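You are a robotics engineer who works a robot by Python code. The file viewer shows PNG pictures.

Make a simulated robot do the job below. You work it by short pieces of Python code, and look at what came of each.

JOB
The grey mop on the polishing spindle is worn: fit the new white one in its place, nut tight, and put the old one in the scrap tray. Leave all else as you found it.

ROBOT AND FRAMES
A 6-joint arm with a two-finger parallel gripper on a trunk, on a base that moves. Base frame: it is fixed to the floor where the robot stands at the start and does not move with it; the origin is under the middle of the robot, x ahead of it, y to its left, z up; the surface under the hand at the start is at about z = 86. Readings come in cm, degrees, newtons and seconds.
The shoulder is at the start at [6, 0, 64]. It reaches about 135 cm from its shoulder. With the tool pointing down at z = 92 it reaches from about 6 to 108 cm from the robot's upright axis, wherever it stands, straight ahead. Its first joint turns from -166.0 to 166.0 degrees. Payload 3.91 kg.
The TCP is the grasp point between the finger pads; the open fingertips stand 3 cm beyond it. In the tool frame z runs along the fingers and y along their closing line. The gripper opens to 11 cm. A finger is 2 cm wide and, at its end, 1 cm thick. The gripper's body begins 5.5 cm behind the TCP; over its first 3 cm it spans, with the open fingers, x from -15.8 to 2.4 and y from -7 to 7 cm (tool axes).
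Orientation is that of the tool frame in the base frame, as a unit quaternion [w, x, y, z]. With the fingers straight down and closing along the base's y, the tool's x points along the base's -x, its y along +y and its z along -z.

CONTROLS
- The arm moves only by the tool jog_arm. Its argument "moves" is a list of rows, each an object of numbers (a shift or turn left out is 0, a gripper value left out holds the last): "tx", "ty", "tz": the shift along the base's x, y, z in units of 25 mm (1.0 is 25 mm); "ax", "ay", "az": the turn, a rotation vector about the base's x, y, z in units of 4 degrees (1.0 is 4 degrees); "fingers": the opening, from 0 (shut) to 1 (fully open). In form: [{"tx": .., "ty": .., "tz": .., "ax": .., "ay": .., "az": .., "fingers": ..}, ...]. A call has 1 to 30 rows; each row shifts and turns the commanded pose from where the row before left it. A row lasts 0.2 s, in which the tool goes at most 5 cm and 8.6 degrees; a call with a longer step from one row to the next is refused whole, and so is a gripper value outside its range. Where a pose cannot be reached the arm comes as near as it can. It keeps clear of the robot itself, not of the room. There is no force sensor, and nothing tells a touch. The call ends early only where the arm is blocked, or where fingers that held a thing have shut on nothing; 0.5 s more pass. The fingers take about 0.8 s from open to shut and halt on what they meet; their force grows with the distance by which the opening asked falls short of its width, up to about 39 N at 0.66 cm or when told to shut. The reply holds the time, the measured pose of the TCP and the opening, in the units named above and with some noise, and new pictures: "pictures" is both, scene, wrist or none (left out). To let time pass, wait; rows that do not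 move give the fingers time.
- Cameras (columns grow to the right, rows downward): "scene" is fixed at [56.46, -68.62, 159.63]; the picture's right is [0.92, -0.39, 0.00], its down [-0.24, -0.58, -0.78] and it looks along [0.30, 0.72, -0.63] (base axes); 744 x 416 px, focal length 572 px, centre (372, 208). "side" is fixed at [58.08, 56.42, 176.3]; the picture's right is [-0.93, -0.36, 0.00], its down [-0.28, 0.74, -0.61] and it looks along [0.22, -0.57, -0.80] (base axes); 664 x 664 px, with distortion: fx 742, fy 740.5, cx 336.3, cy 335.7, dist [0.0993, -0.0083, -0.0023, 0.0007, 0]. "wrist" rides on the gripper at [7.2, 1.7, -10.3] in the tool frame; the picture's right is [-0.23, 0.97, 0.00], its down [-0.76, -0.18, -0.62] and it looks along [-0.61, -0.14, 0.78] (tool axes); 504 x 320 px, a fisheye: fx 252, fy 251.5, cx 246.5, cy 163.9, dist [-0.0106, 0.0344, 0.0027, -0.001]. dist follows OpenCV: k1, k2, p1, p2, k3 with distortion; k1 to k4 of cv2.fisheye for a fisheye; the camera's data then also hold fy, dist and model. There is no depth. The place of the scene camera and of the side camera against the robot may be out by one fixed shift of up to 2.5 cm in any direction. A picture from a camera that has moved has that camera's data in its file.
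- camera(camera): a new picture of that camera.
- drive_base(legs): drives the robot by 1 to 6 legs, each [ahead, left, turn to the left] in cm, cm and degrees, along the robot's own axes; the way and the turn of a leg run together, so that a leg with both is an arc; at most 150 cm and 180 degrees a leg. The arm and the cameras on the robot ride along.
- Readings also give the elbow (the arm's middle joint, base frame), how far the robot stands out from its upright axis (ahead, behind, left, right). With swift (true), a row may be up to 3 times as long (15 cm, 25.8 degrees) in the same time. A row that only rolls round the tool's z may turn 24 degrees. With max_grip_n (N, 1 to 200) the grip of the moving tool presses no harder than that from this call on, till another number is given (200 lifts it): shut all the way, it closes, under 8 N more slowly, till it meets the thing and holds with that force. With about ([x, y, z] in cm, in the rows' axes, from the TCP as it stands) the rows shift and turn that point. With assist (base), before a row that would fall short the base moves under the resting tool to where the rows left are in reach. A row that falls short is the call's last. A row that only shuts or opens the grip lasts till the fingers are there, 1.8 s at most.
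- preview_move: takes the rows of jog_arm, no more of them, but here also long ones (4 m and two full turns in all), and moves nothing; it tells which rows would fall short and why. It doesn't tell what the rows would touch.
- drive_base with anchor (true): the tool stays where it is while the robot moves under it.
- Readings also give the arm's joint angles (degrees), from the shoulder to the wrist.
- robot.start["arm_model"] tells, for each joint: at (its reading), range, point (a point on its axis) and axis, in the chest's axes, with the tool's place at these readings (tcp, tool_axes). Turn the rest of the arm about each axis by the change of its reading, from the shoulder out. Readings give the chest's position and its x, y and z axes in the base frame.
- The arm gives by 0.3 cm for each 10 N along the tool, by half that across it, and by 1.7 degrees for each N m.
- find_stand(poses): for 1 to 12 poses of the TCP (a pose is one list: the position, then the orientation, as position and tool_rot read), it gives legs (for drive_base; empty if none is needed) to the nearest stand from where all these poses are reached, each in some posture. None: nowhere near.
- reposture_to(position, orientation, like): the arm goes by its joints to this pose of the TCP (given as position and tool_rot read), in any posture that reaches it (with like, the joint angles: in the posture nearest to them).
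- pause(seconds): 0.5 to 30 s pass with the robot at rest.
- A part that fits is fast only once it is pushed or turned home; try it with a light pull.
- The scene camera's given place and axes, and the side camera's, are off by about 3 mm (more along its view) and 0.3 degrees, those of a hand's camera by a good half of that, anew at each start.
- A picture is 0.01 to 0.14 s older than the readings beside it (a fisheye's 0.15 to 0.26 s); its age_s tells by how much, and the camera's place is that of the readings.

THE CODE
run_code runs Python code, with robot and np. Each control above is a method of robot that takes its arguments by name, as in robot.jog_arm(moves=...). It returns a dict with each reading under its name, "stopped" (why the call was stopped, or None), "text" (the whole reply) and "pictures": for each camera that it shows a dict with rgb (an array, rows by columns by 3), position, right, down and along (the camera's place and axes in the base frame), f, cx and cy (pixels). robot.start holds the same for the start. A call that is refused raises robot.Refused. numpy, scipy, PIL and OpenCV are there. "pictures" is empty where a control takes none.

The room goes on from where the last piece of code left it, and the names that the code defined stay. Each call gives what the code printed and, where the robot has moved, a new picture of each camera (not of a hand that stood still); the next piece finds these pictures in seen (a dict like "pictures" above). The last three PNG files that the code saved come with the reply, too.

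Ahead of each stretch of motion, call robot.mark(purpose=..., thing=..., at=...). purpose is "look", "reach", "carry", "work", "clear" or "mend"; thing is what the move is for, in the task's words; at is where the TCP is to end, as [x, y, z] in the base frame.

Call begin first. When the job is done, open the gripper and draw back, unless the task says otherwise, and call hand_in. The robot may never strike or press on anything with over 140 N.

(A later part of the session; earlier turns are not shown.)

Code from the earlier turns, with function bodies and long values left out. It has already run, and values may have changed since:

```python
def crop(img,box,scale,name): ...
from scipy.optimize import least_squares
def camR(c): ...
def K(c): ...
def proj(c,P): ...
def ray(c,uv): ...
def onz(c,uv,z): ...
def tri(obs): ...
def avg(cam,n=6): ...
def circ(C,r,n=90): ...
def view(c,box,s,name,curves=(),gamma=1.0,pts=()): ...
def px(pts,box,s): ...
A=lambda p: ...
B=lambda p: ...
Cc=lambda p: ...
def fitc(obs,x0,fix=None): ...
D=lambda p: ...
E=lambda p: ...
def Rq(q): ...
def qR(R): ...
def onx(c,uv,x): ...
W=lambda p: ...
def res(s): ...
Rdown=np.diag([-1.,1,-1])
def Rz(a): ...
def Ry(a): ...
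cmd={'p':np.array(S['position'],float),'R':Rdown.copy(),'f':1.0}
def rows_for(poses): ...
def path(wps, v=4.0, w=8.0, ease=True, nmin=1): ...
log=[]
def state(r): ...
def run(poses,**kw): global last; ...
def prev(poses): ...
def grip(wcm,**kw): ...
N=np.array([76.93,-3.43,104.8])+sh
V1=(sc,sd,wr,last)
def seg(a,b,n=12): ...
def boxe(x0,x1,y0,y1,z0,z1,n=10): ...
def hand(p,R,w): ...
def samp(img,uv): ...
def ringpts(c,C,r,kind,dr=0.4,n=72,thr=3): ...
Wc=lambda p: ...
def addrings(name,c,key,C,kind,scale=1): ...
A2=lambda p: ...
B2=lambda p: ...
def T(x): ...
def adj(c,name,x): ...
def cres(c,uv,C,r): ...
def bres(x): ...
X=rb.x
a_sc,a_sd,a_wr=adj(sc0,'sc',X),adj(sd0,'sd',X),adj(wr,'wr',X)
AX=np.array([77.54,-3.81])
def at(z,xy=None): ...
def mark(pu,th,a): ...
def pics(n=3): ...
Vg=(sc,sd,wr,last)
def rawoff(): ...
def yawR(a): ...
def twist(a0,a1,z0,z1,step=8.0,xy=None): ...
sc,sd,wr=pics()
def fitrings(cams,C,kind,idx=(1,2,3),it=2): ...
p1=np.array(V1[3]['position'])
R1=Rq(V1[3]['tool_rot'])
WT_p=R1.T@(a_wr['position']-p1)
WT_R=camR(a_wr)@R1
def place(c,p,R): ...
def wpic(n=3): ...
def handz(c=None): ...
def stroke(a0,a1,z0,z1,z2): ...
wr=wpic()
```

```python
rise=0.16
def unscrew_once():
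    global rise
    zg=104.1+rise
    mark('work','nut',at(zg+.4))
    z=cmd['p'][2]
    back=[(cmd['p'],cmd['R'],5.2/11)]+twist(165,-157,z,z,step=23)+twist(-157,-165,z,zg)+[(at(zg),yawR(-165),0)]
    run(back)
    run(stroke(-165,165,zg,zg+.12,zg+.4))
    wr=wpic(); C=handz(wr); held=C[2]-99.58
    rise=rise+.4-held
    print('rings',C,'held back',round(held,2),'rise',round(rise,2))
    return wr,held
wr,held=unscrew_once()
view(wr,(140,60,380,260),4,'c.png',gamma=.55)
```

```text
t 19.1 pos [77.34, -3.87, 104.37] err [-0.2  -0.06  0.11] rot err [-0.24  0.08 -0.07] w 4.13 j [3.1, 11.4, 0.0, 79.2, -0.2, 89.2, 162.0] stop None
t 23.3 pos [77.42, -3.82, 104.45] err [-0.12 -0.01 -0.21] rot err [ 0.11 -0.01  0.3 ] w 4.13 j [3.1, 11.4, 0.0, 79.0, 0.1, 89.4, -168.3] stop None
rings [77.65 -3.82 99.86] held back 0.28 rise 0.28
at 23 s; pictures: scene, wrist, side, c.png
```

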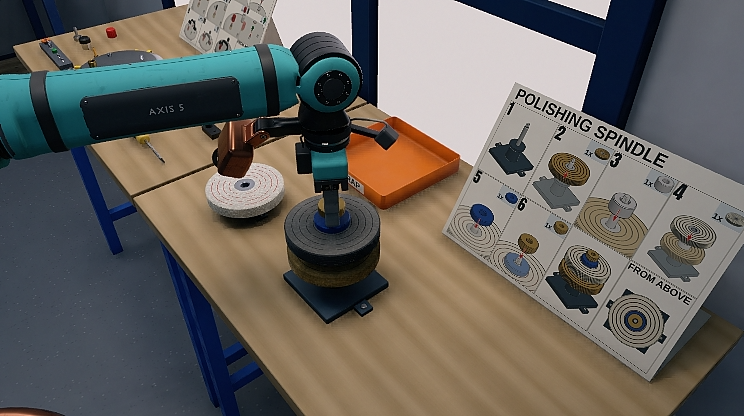

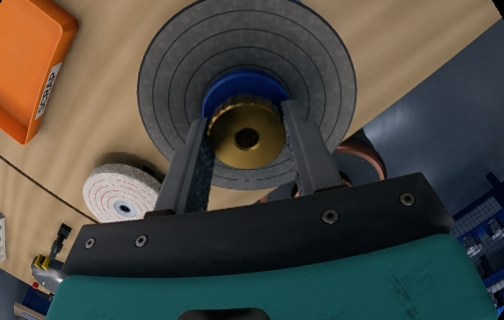

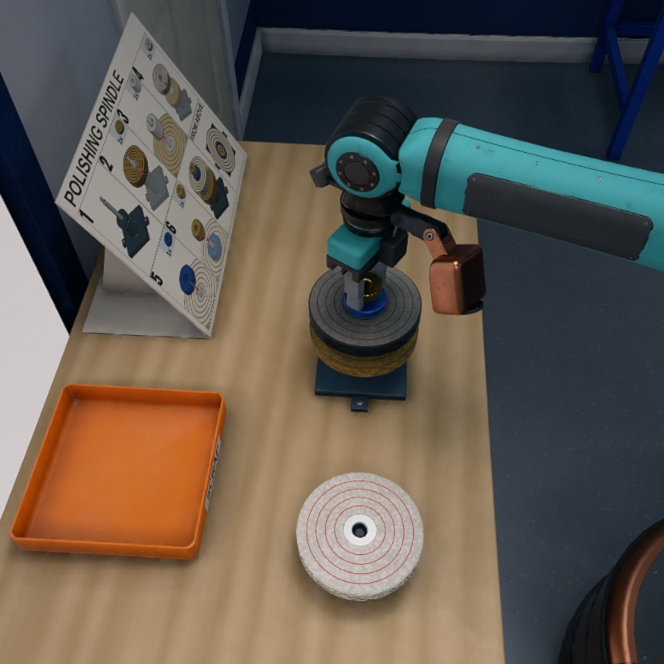

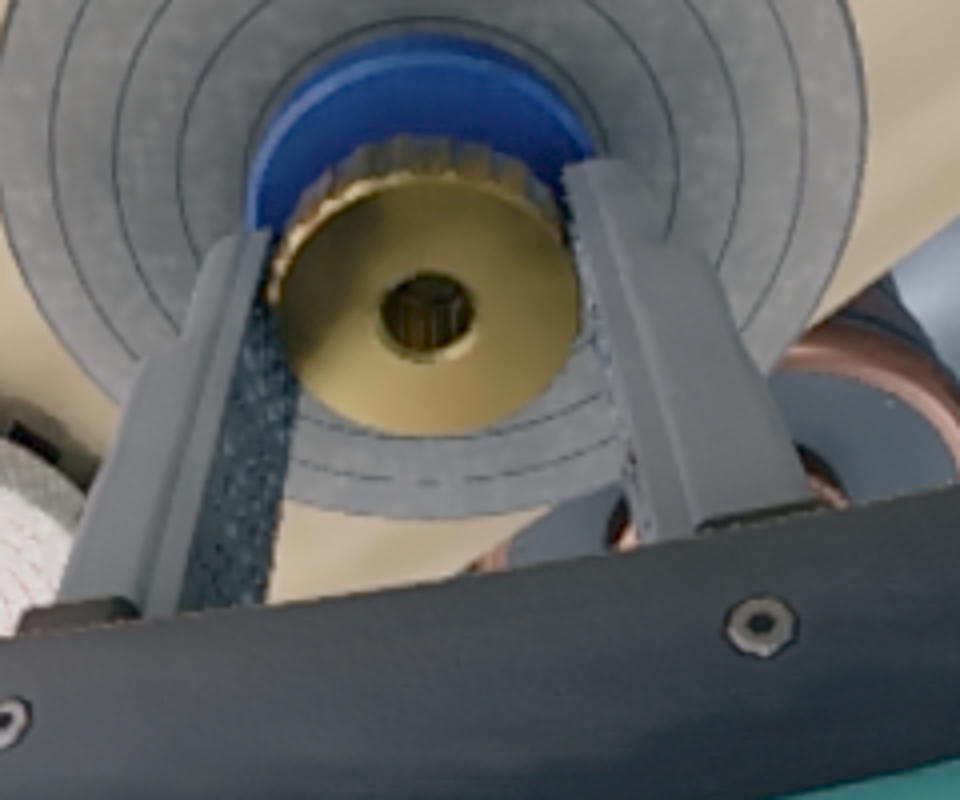

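```python
wr,held=unscrew_once()
view(wr,(140,60,380,260),4,'c.png',gamma=.55)
```

```text
t 28.1 pos [77.41, -3.87, 104.41] err [-0.13 -0.06  0.03] rot err [-0.24  0.08 -0.3 ] w 4.13 j [3.1, 11.4, 0.0, 79.1, -0.2, 89.2, 162.3] stop None
t 32.3 pos [77.41, -3.8, 104.7] err [-0.13  0.01 -0.08] rot err [-0.07  0.36 -0.06] w 4.13 j [3.1, 11.5, 0.0, 78.8, 0.0, 89.7, -168.0] stop None
rings [77.63 -3.83 99.87] held back 0.29 rise 0.39
at 32 s; pictures: scene, wrist, side, c.png
```

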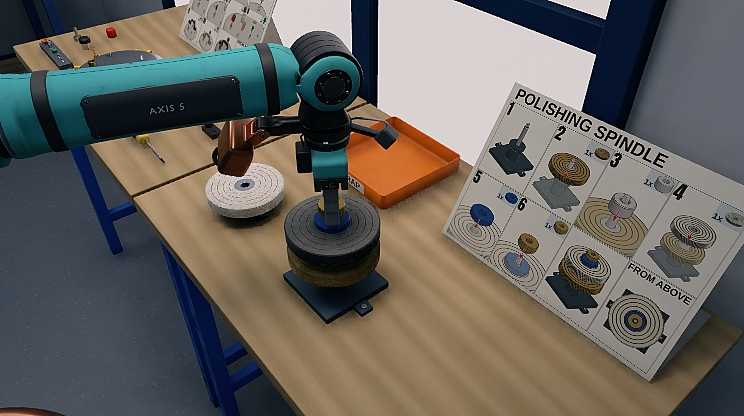

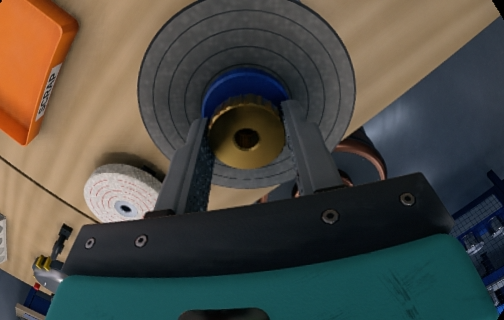

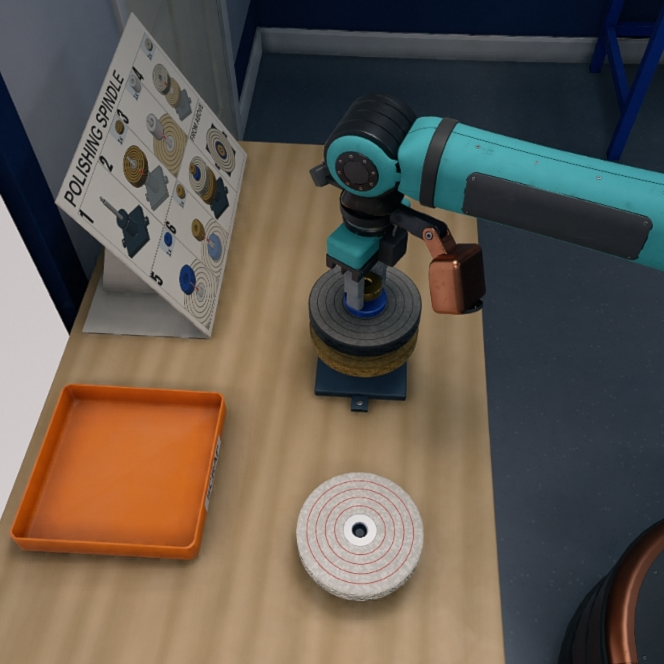

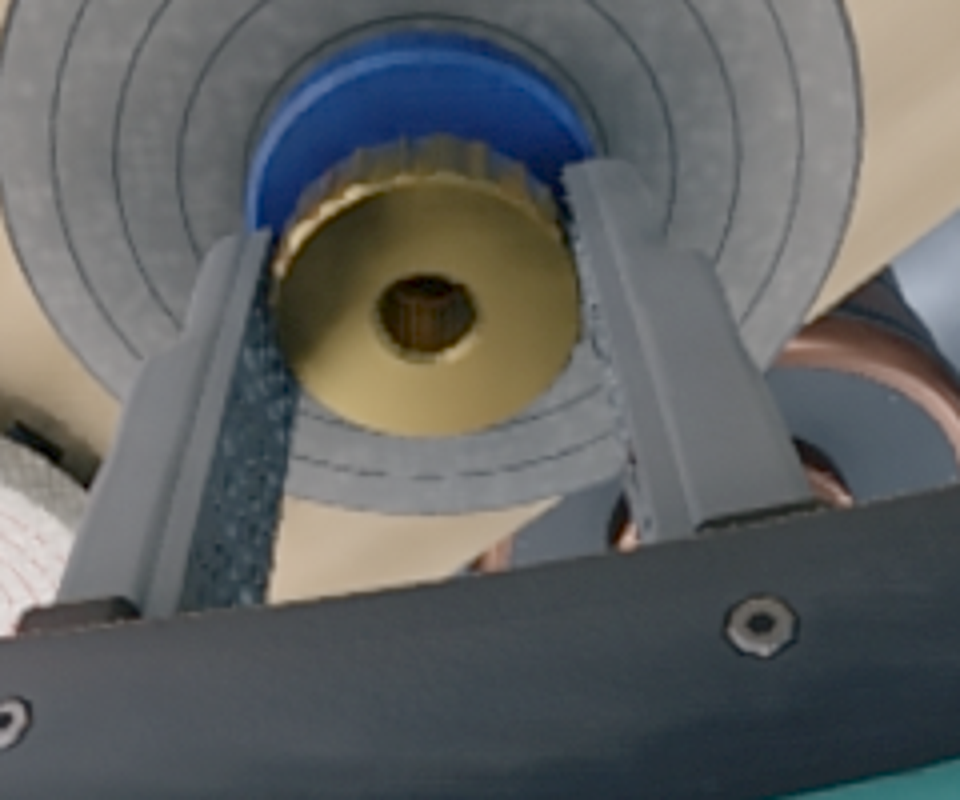

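```python
wr,held=unscrew_once()
sc=adj(avg('scene',3),'sc',X)
view(sc,(295,170,370,250),10,'a.png',[circ(at(103+rise),2.05)],gamma=.55)
```

```text
t 37.1 pos [77.44, -3.87, 104.65] err [-0.1  -0.06  0.16] rot err [-0.13  0.1  -0.18] w 4.13 j [3.1, 11.5, 0.0, 78.9, -0.1, 89.5, 162.2] stop None
t 41.3 pos [77.48, -3.84, 104.74] err [-0.06 -0.03 -0.15] rot err [-0.1   0.13 -0.17] w 4.13 j [3.1, 11.4, 0.0, 78.7, 0.0, 89.8, -168.0] stop None
rings [77.6  -3.81 99.88] held back 0.3 rise 0.49
at 41 s; pictures: scene, wrist, side, a.png
```

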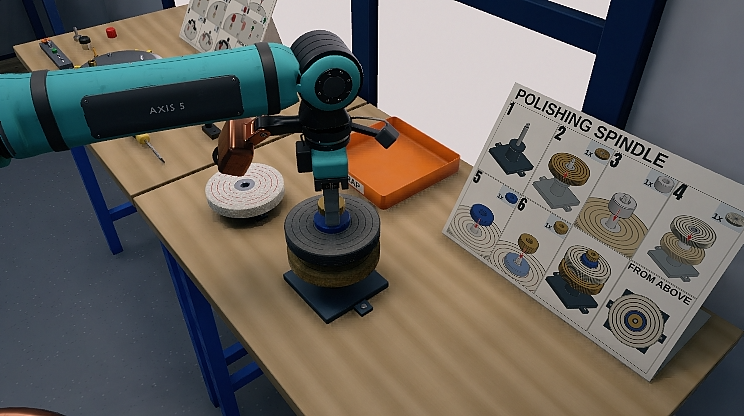

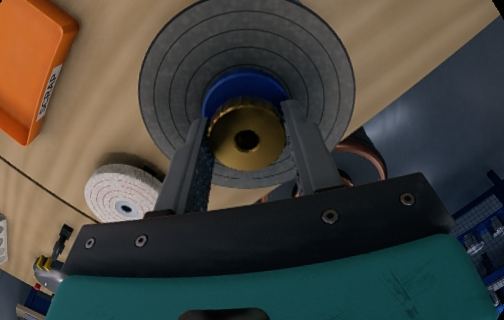

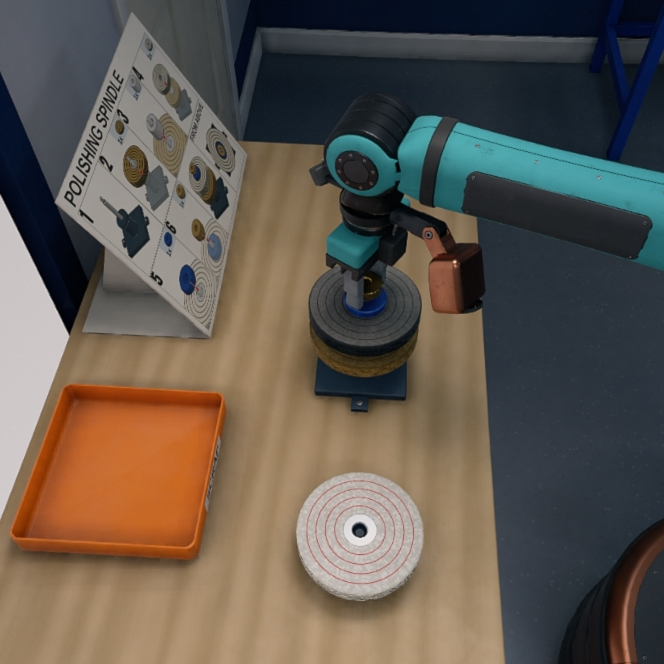

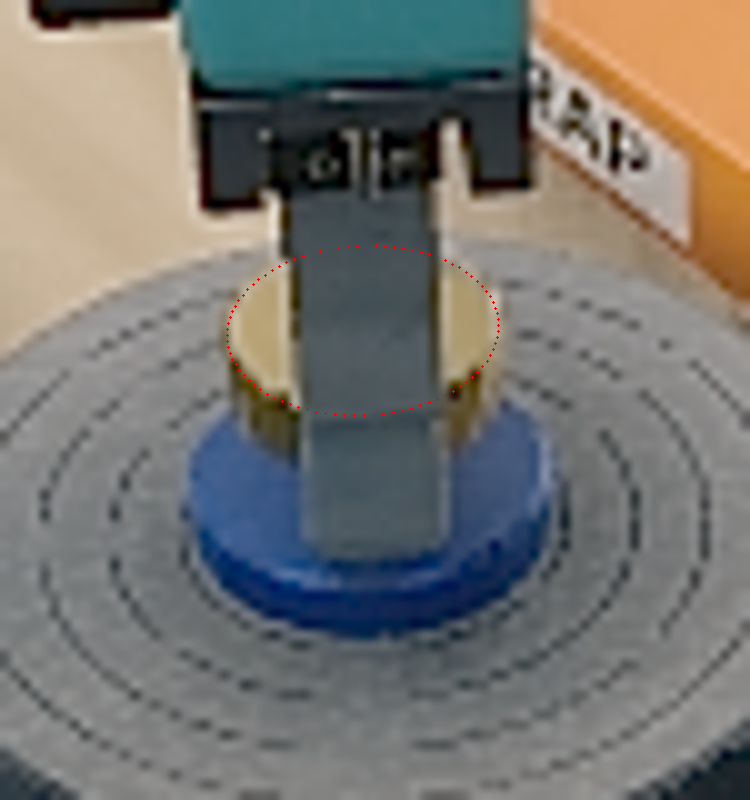

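```python
rise=0.62
wr,held=unscrew_once()
sc=adj(avg('scene',3),'sc',X)
view(sc,(295,170,370,250),10,'a.png',[circ(at(103+rise),2.05)],gamma=.55)
```

```text
t 45.7 pos [77.39, -3.85, 104.86] err [-0.15 -0.04  0.14] rot err [-0.23 -0.03 -0.41] w 4.13 j [3.1, 11.4, 0.0, 78.7, -0.2, 89.6, 162.4] stop None
t 50.0 pos [77.43, -3.93, 104.95] err [-0.11 -0.12 -0.17] rot err [-0.11  0.01 -0.17] w 4.13 j [3.1, 11.4, 0.0, 78.5, -0.1, 90.0, -167.9] stop None
rings [77.69 -3.76 99.77] held back 0.19 rise 0.83
at 50 s; pictures: scene, wrist, side, a.png
```

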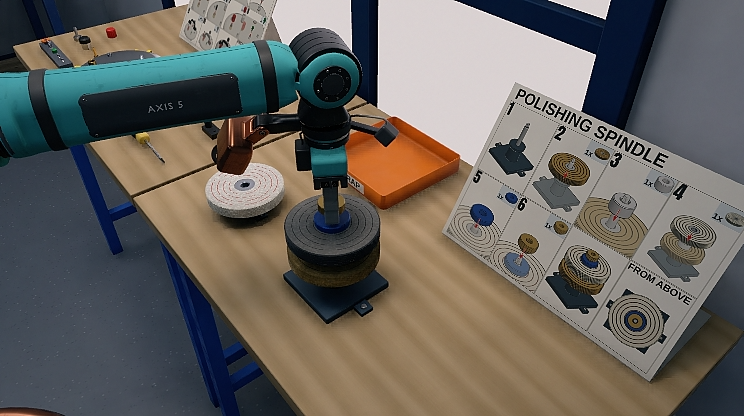

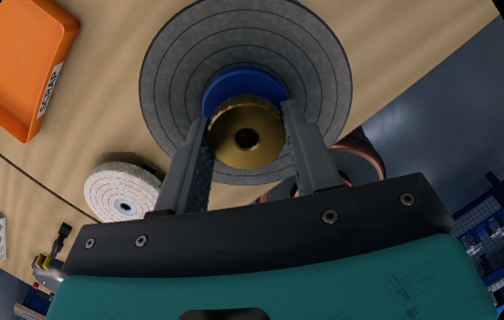

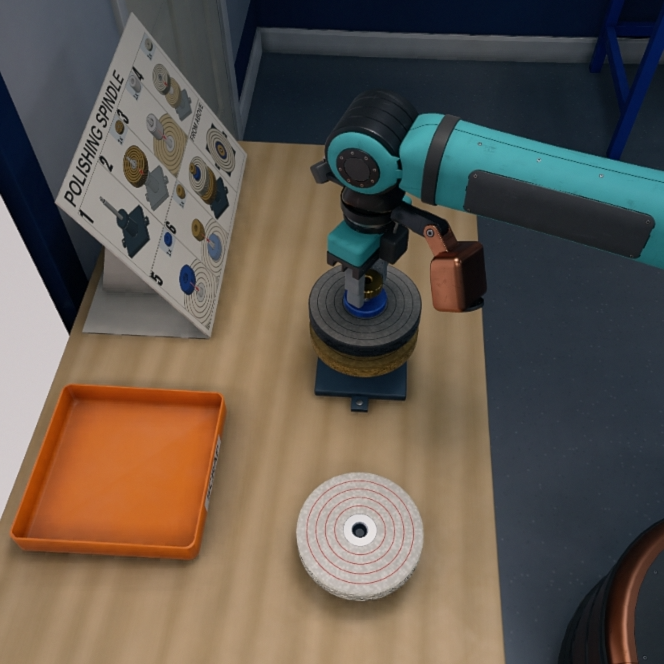

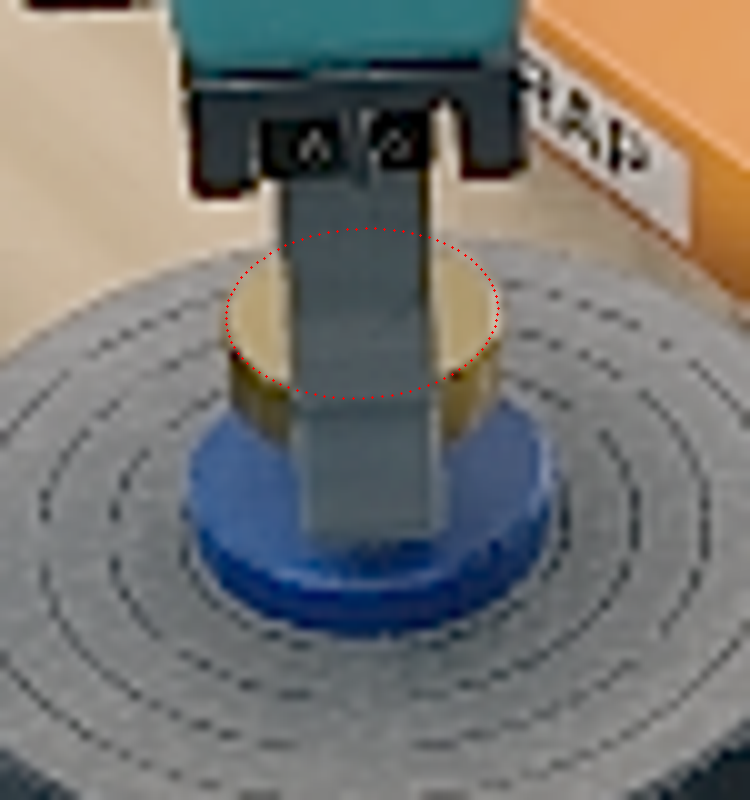

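```python
mark('work','nut',cmd['p']+[0,0,.35])
run([(cmd['p']+[0,0,.35],cmd['R'],None)])
wr=wpic();print(handz(wr))
sc=adj(avg('scene',3),'sc',X)
view(sc,(295,170,370,250),10,'a.png',[circ(at(103+rise),2.05)],gamma=.55)
```

```text
t 50.6 pos [77.26, -3.98, 105.51] err [-0.28 -0.17  0.04] rot err [-0.21  0.14 -0.29] w 4.13 j [3.1, 11.4, 0.0, 78.0, -0.1, 90.5, -167.9] stop None
[77.73 -3.69 99.89]
at 51 s; pictures: scene, wrist, side, a.png
```

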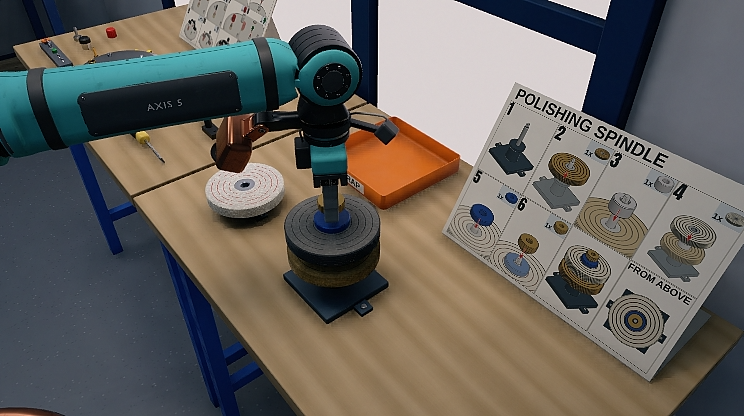

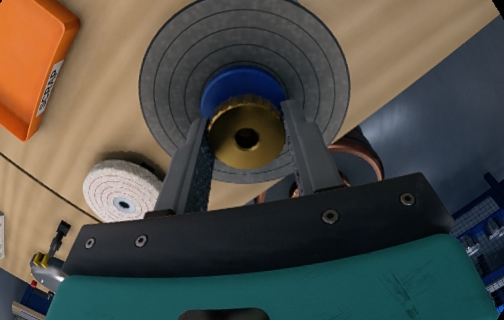

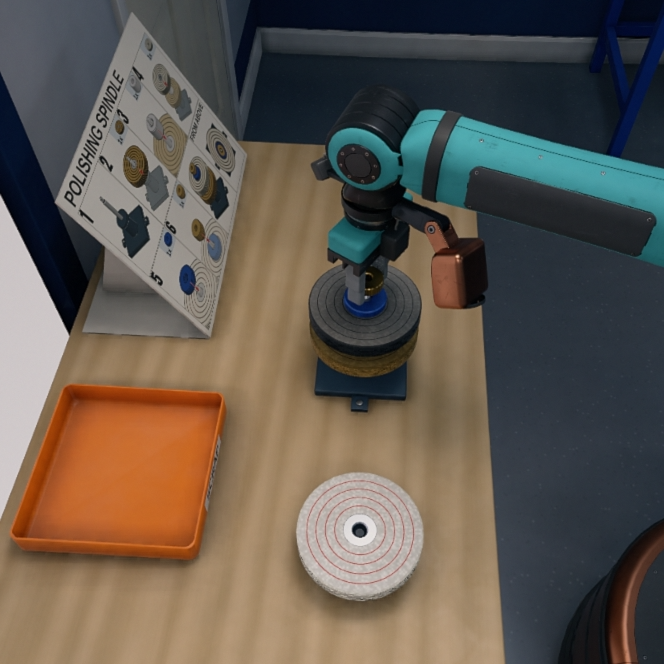

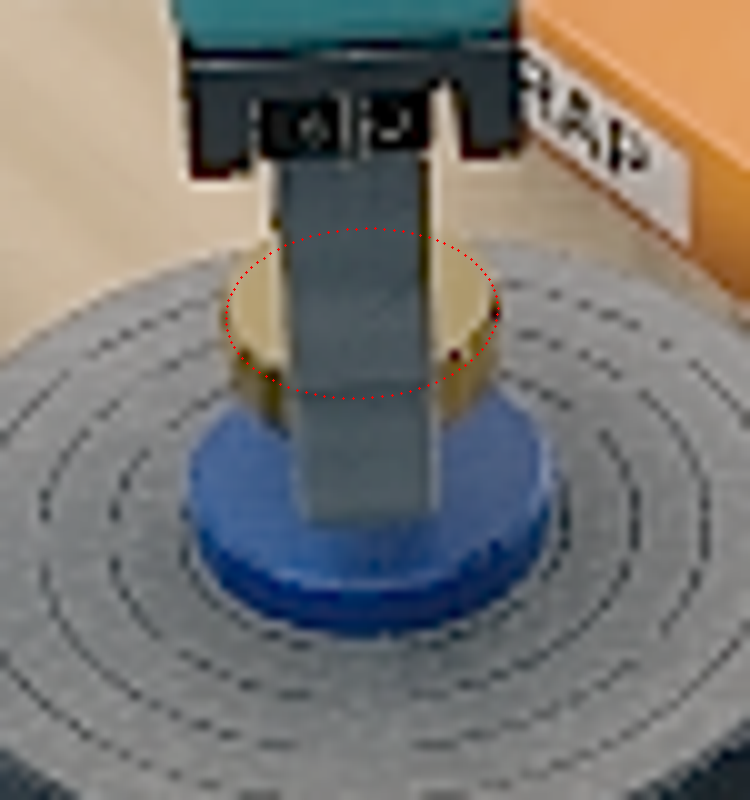

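```python
NP=np.array([81.5,-21.0]); WP=np.array([73.5,-20.5])
mark('carry','nut',at(89.45,NP))
ps=path([(at(107.2),None,None)],v=1.0,ease=False)+path([((78.2,-7,108),None,None),((81,-18.5,103),None,None),(at(96,NP),None,None),(at(90.3,NP),None,None)],v=3.0)
run(ps)
sc,sd,wr=adj(avg('scene',4),'sc',X),adj(avg('side',4),'sd',X),wpic(); V2=(sc,sd,wr,last)
view(sc,(295,170,370,250),12,'a.png',[circ(at(100.65),2.85),circ(at(102.1),.6,20)],gamma=.55)
view(sd,(330,265,400,335),12,'b.png',[circ(at(100.65),2.85),circ(at(102.1),.6,20)],gamma=.55)
u=proj(sc,at(88,NP))[0].astype(int)
view(sc,(u[0]-40,u[1]-40,u[0]+40,u[1]+40),12,'c.png',[circ(at(89.2,NP),2.05),circ(at(86,NP),1)],gamma=.55)
```

```text
t 52.5 pos [79.11, -11.28, 107.18] err [-2.39  9.72 16.88] rot err [-0.42  0.29 -1.33] w 4.13 j [8.7, 14.3, 0.0, 72.4, -0.4, 93.3, -172.5] stop None
at 52 s; pictures: scene, wrist, side, a.png, b.png, c.png
```

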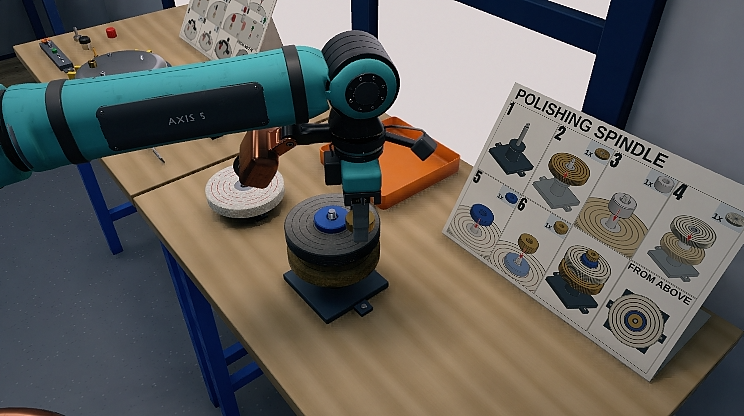

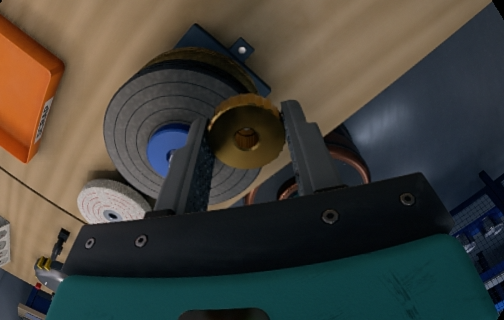

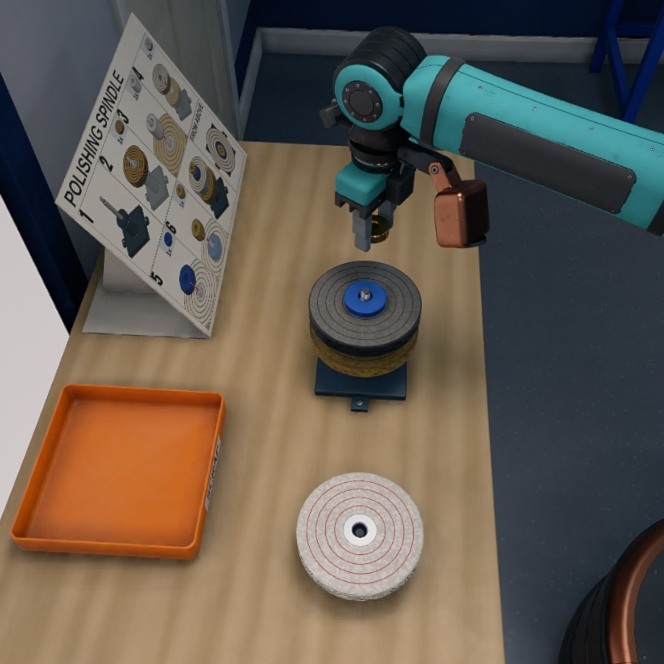

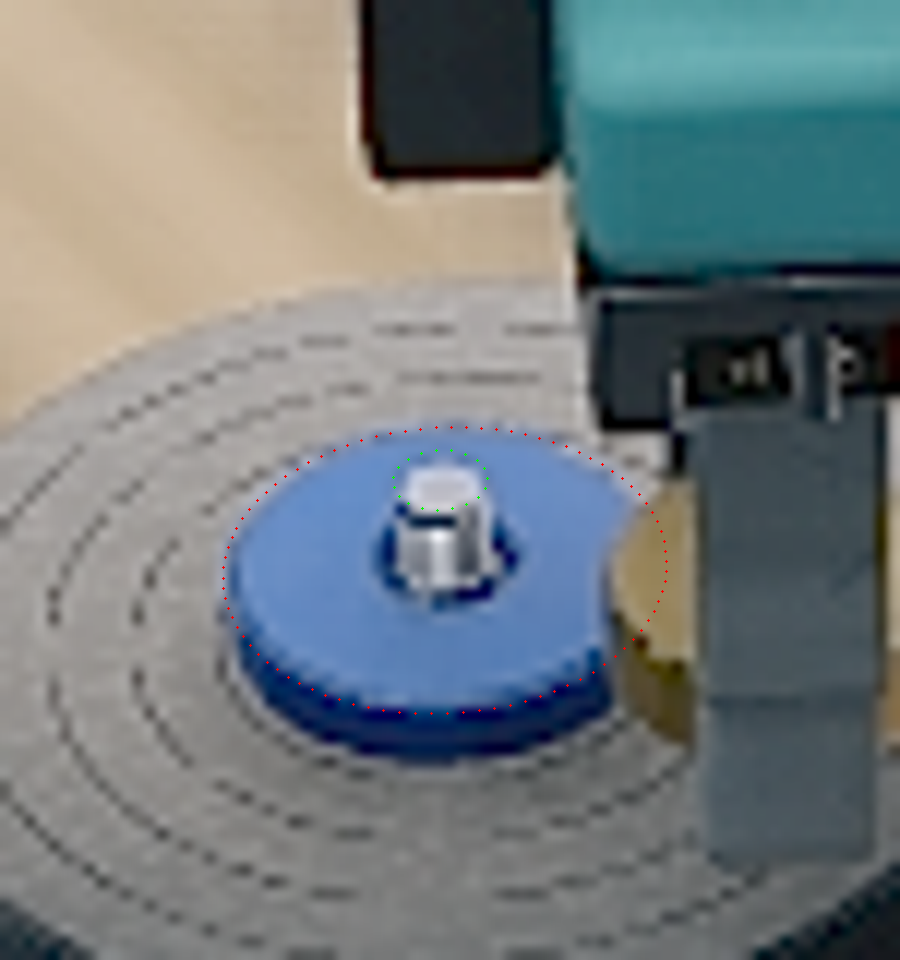

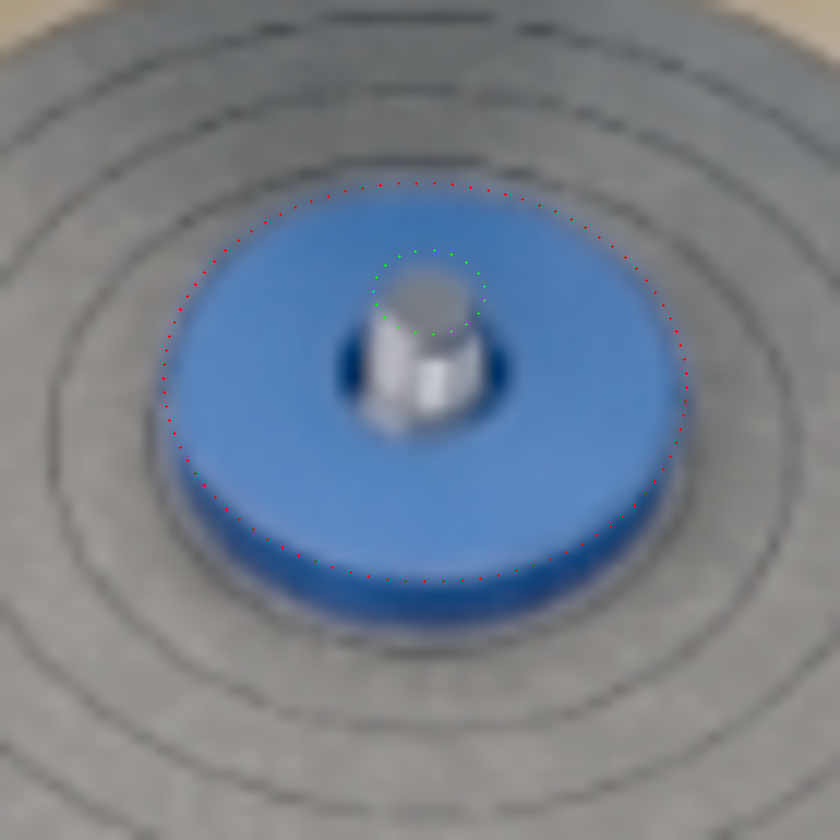

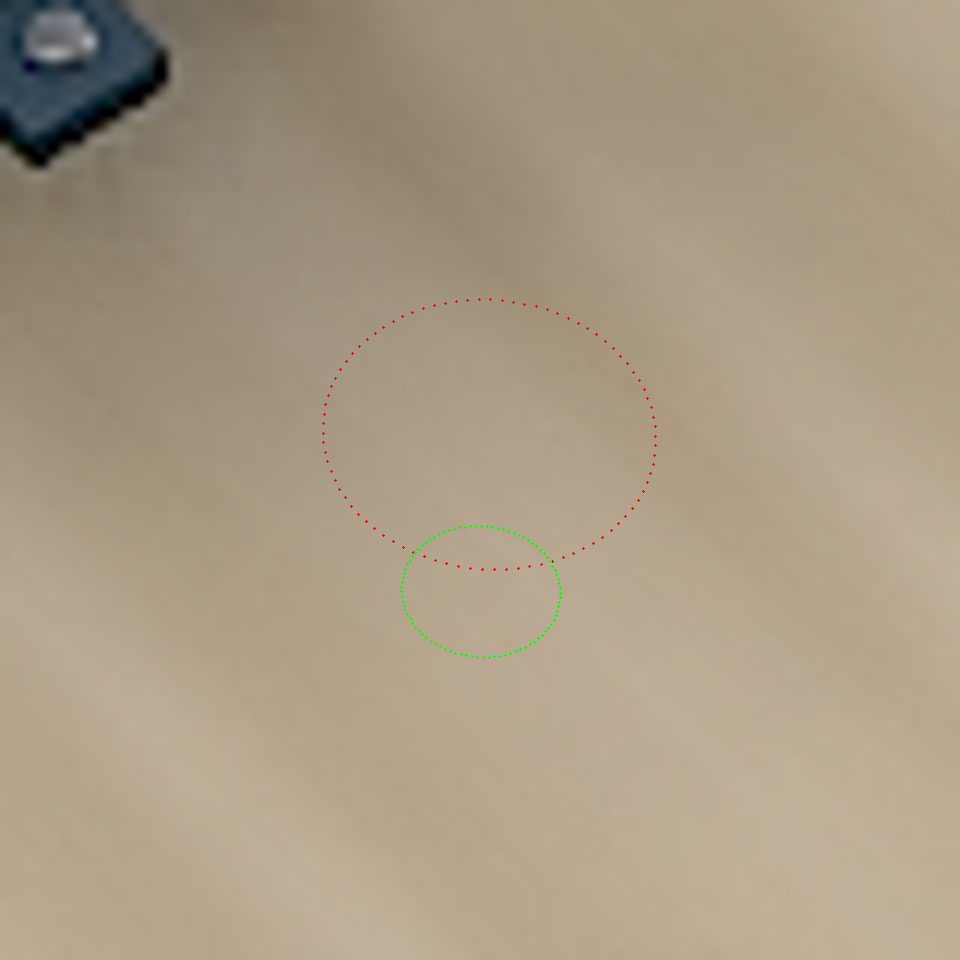

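```python
print(last['text']); print([k for k in last])
for q in ps: print(q[0])
r=robot.preview_move(moves=[{'az':-2.0}]); print(r)
```

```text
clock: 52.5
position: [79.11, -11.28, 107.18]
tool_rot: [0.004, 0.99, -0.142, -0.002]
width: 4.13
joint angles: [8.7, 14.3, 0.0, 72.4, -0.4, 93.3, -172.5]
elbow: [24.87, -2.87, 120.15]
out of reach, approached as far as the arm can: row 6 (row 6: joint 6 at its end (1 is at the shoulder); short by 1.1 cm and 1.0 degrees)
joints allow a turn about the tool's z of: [340.0, 0.0]
robot x, y, heading: [-0.14, -0.1, 0.1]
stands out: [88.4, 30.5, 30.5, 30.5]
chest position: [6.31, -0.21, 63.79]
chest axes: [[1.0, 0.0001, -0.0044], [-0.0001, 1.0, 0.0005], [0.0044, -0.0005, 1.0]]
['stopped', 'text', 'clock', 'position', 'tool_rot', 'width', 'joint angles', 'elbow', 'out of reach, approached as far as the arm can', "joints allow a turn about the tool's z of", 'robot x, y, heading', 'stands out', 'chest position', 'chest axes', 'pictures']
[ 77.54  -3.81 106.34]
[ 77.54  -3.81 107.2 ]
[ 77.72  -4.72 106.51]
[ 78.19  -6.94 108.  ]
[ 78.81  -9.62 107.65]
[ 79.45 -12.21 106.86]
[ 80.08 -14.69 105.77]
[ 80.66 -17.02 104.35]
[ 81.09 -18.93 102.41]
[ 81.34 -20.17  99.93]
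[ 81.48 -20.9   97.25]
[ 81.5  -21.    94.48]
[ 81.5  -21.    91.69]
[ 81.5 -21.   90.3]
{'stopped': None, 'text': 'every row is in reach', 'every row is in reach': '', 'pictures': {}}
at 52 s; pictures: scene, wrist, side
```

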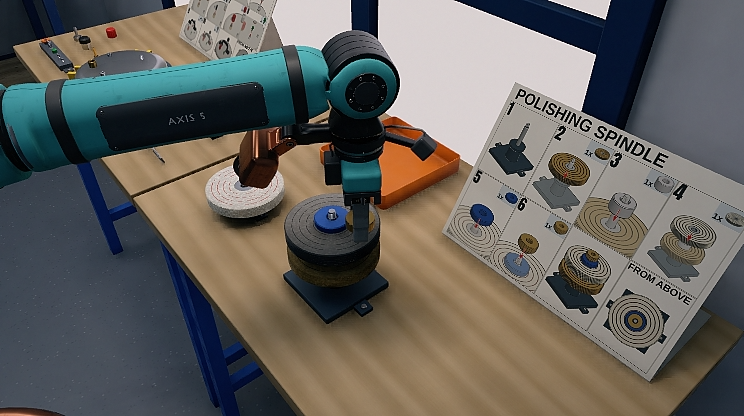

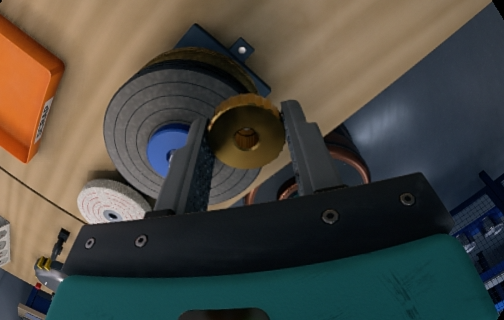

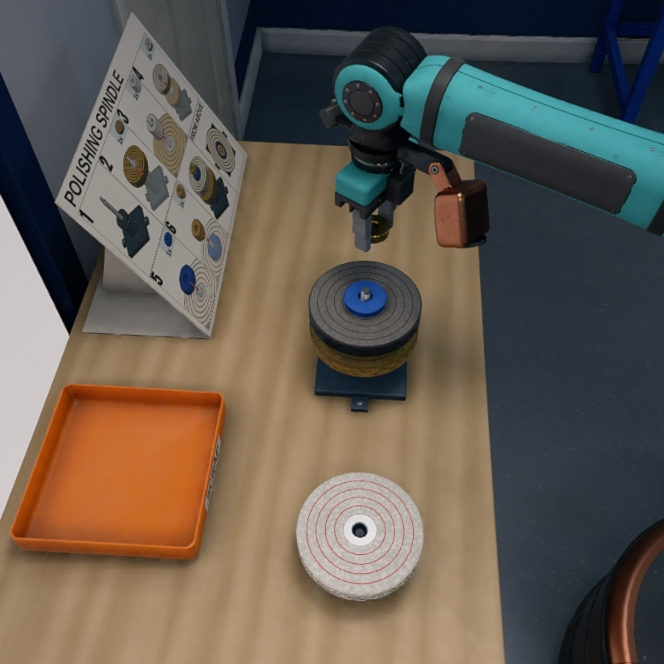

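```python
def short(r): return any('out of reach' in k for k in r)
def run(poses,check=True,**kw):
    global last
    if check:
        k=max(1,int(np.ceil(len(poses)/30))); t=robot.preview_move(moves=rows_for(poses[::-1][::k][::-1]))['text']
        if 'every row is in reach' not in t: raise RuntimeError(t)
    for i in range(0,len(poses),30):
        ch=poses[i:i+30]
        r=robot.jog_arm(moves=rows_for(ch),**kw); last=r
        cmd['p'],cmd['R']=np.array(ch[-1][0]),ch[-1][1]
        for x in ch:
            if x[2] is not None: cmd['f']=float(x[2])
        log.append((r,dict(cmd))); state(r)
        if r['stopped'] or short(r): print(r['text']); raise RuntimeError('ended early')
    return r
def chain(*segs):
    # segs: (wps, kwargs); each starts where the one before ends
    sv=dict(cmd); out=[]
    for wps,kw in segs:
        ps=path(wps,**kw); out+=ps; cmd['p'],cmd['R']=ps[-1][0],ps[-1][1]
        if ps[-1][2] is not None: cmd['f']=ps[-1][2]
    cmd.update(sv); return out
cmd['p']=np.array([79.27,-11.2,107.15]); cmd['R']=yawR(164)
NP=np.array([81.5,-23.0]); WP=np.array([73.0,-21.5])
mark('carry','nut',at(89.45,NP))
run(path([((81,-20.5,102.5),yawR(151),None),(at(96,NP),None,None),(at(90.8,NP),None,None)],v=3.0))
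sc,sd,wr=adj(avg('scene',4),'sc',X),adj(avg('side',4),'sd',X),wpic()
u=proj(sc,at(88,NP))[0].astype(int)
view(sc,(u[0]-40,u[1]-50,u[0]+40,u[1]+30),12,'c.png',[circ(at(89.7,NP),2.05),circ(at(86,NP),1)]+hand(cmd['p'],cmd['R'],4.13)[:2],gamma=.55)
view(V2[1],(345,200,405,260),14,'b.png',gamma=.55)
```

```text
t 54.7 pos [81.47, -23.2, 90.91] err [-0.03 -0.2   0.11] rot err [-0.42  0.23 -0.43] w 4.13 j [17.0, 19.3, 0.0, 82.4, -0.4, 78.2, -167.5] stop None
at 55 s; pictures: scene, wrist, side, c.png, b.png
```

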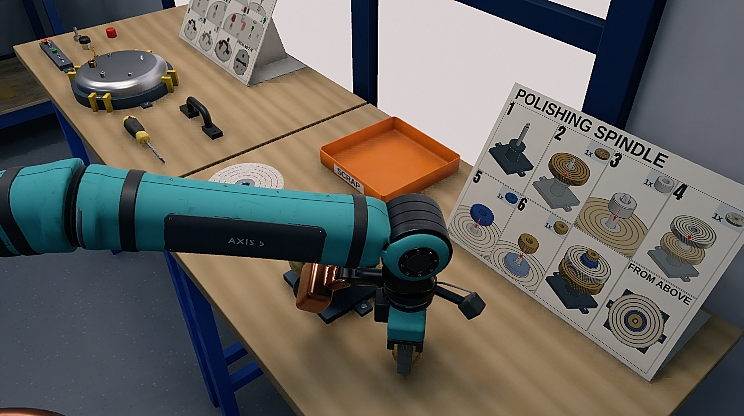

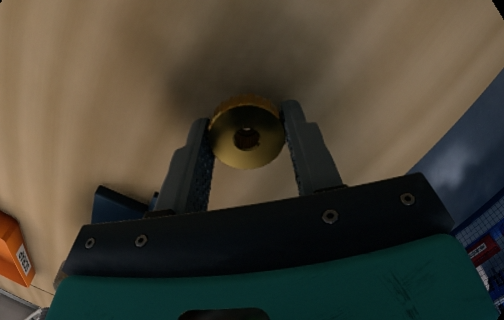

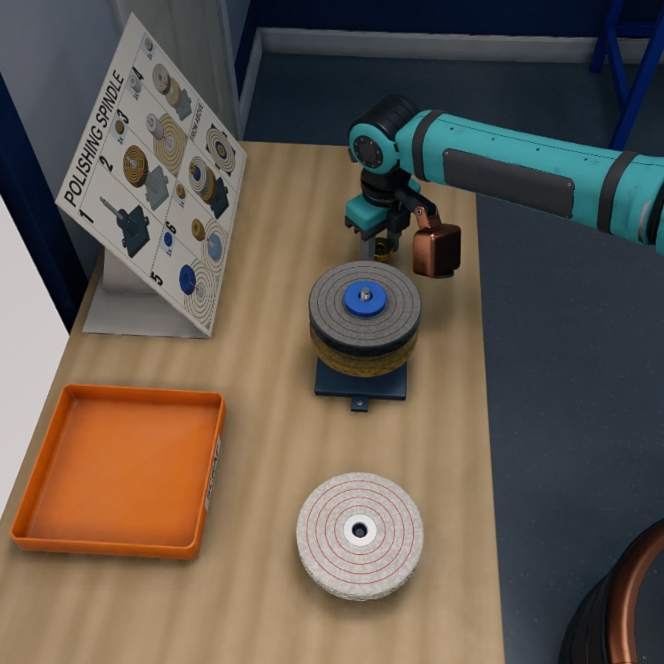

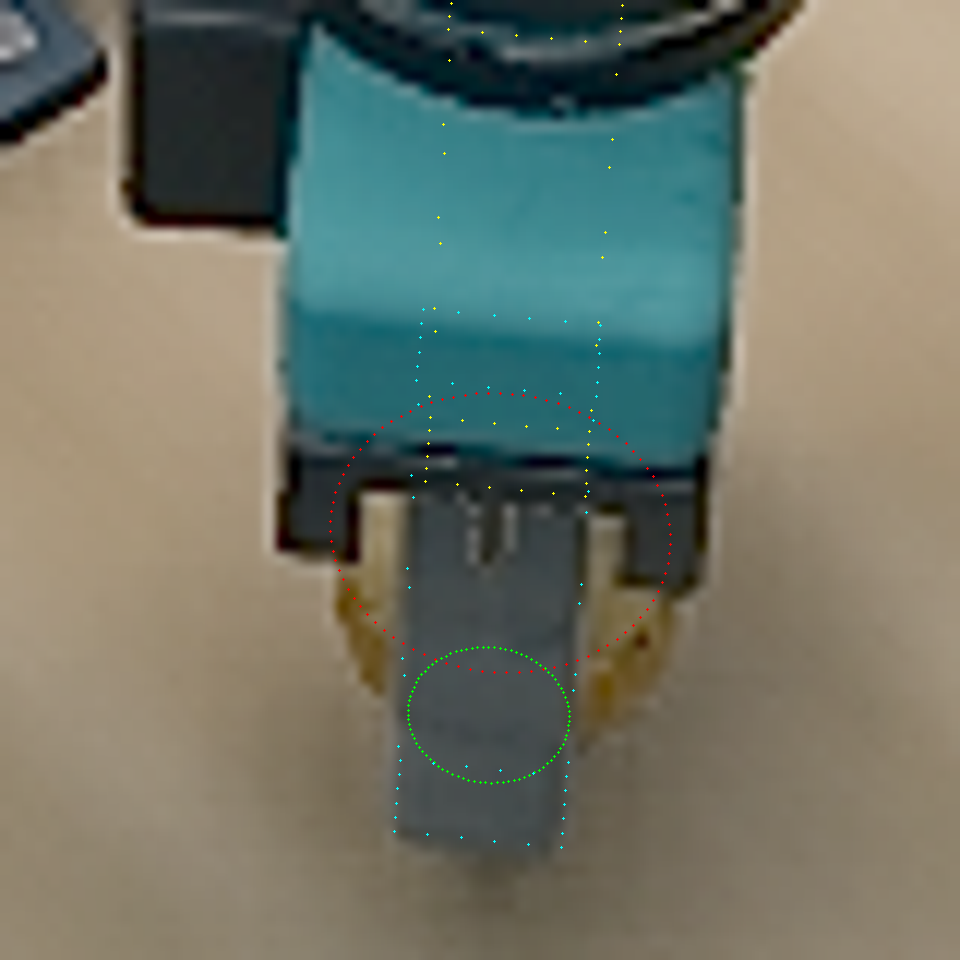

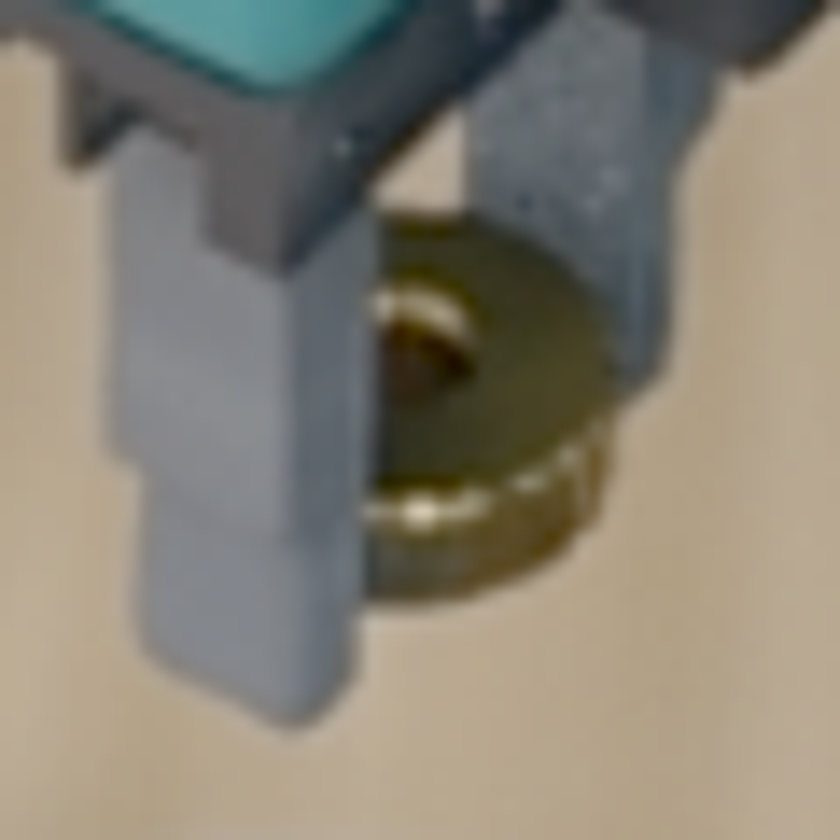

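```python
run(path([(at(89.3,NP),None,None)],v=.7))
mark('clear','nut',at(93,NP))
grip(5.6)
wn=wpic(2); view(wn,(140,60,380,260),3,'a.png',[circ(at(88.35,NP),2.0)],gamma=.55)
mark('reach','blue washer',at(102.85))
run(path([(at(94,NP),None,6),((81,-20.5,103),None,7.3),((78.5,-9,107.5),yawR(145),None),(at(106),None,None),(at(104.5),None,None)],v=3.5))
sc,sd,wr=adj(avg('scene',3),'sc',X),adj(avg('side',3),'sd',X),wpic()
print(handz(wr))
view(wr,(140,30,380,230),5,'c.png',[circ(at(100.65),2.85),circ(at(101.95),.45,20)],gamma=.55)
```

```text
t 55.9 pos [81.39, -23.05, 89.46] err [-0.11 -0.05  0.16] rot err [-0.42  0.23 -0.43] w 4.13 j [17.0, 19.4, 0.0, 83.9, -0.4, 76.6, -167.5] stop None
t 56.5 pos [81.4, -23.1, 89.5] err [-0.1 -0.1  0.2] rot err [-0.42  0.23 -0.43] w 5.63 j [17.0, 19.4, 0.0, 83.8, -0.4, 76.7, -167.6] stop None
t 59.2 pos [77.44, -3.81, 104.79] err [-0.1   0.    0.29] rot err [-0.11  0.03 -0.38] w 7.33 j [3.0, 11.5, 0.0, 78.8, -0.2, 89.6, -147.6] stop None
[77.63 -3.68 99.11]
at 59 s; pictures: scene, wrist, side, a.png, c.png
```

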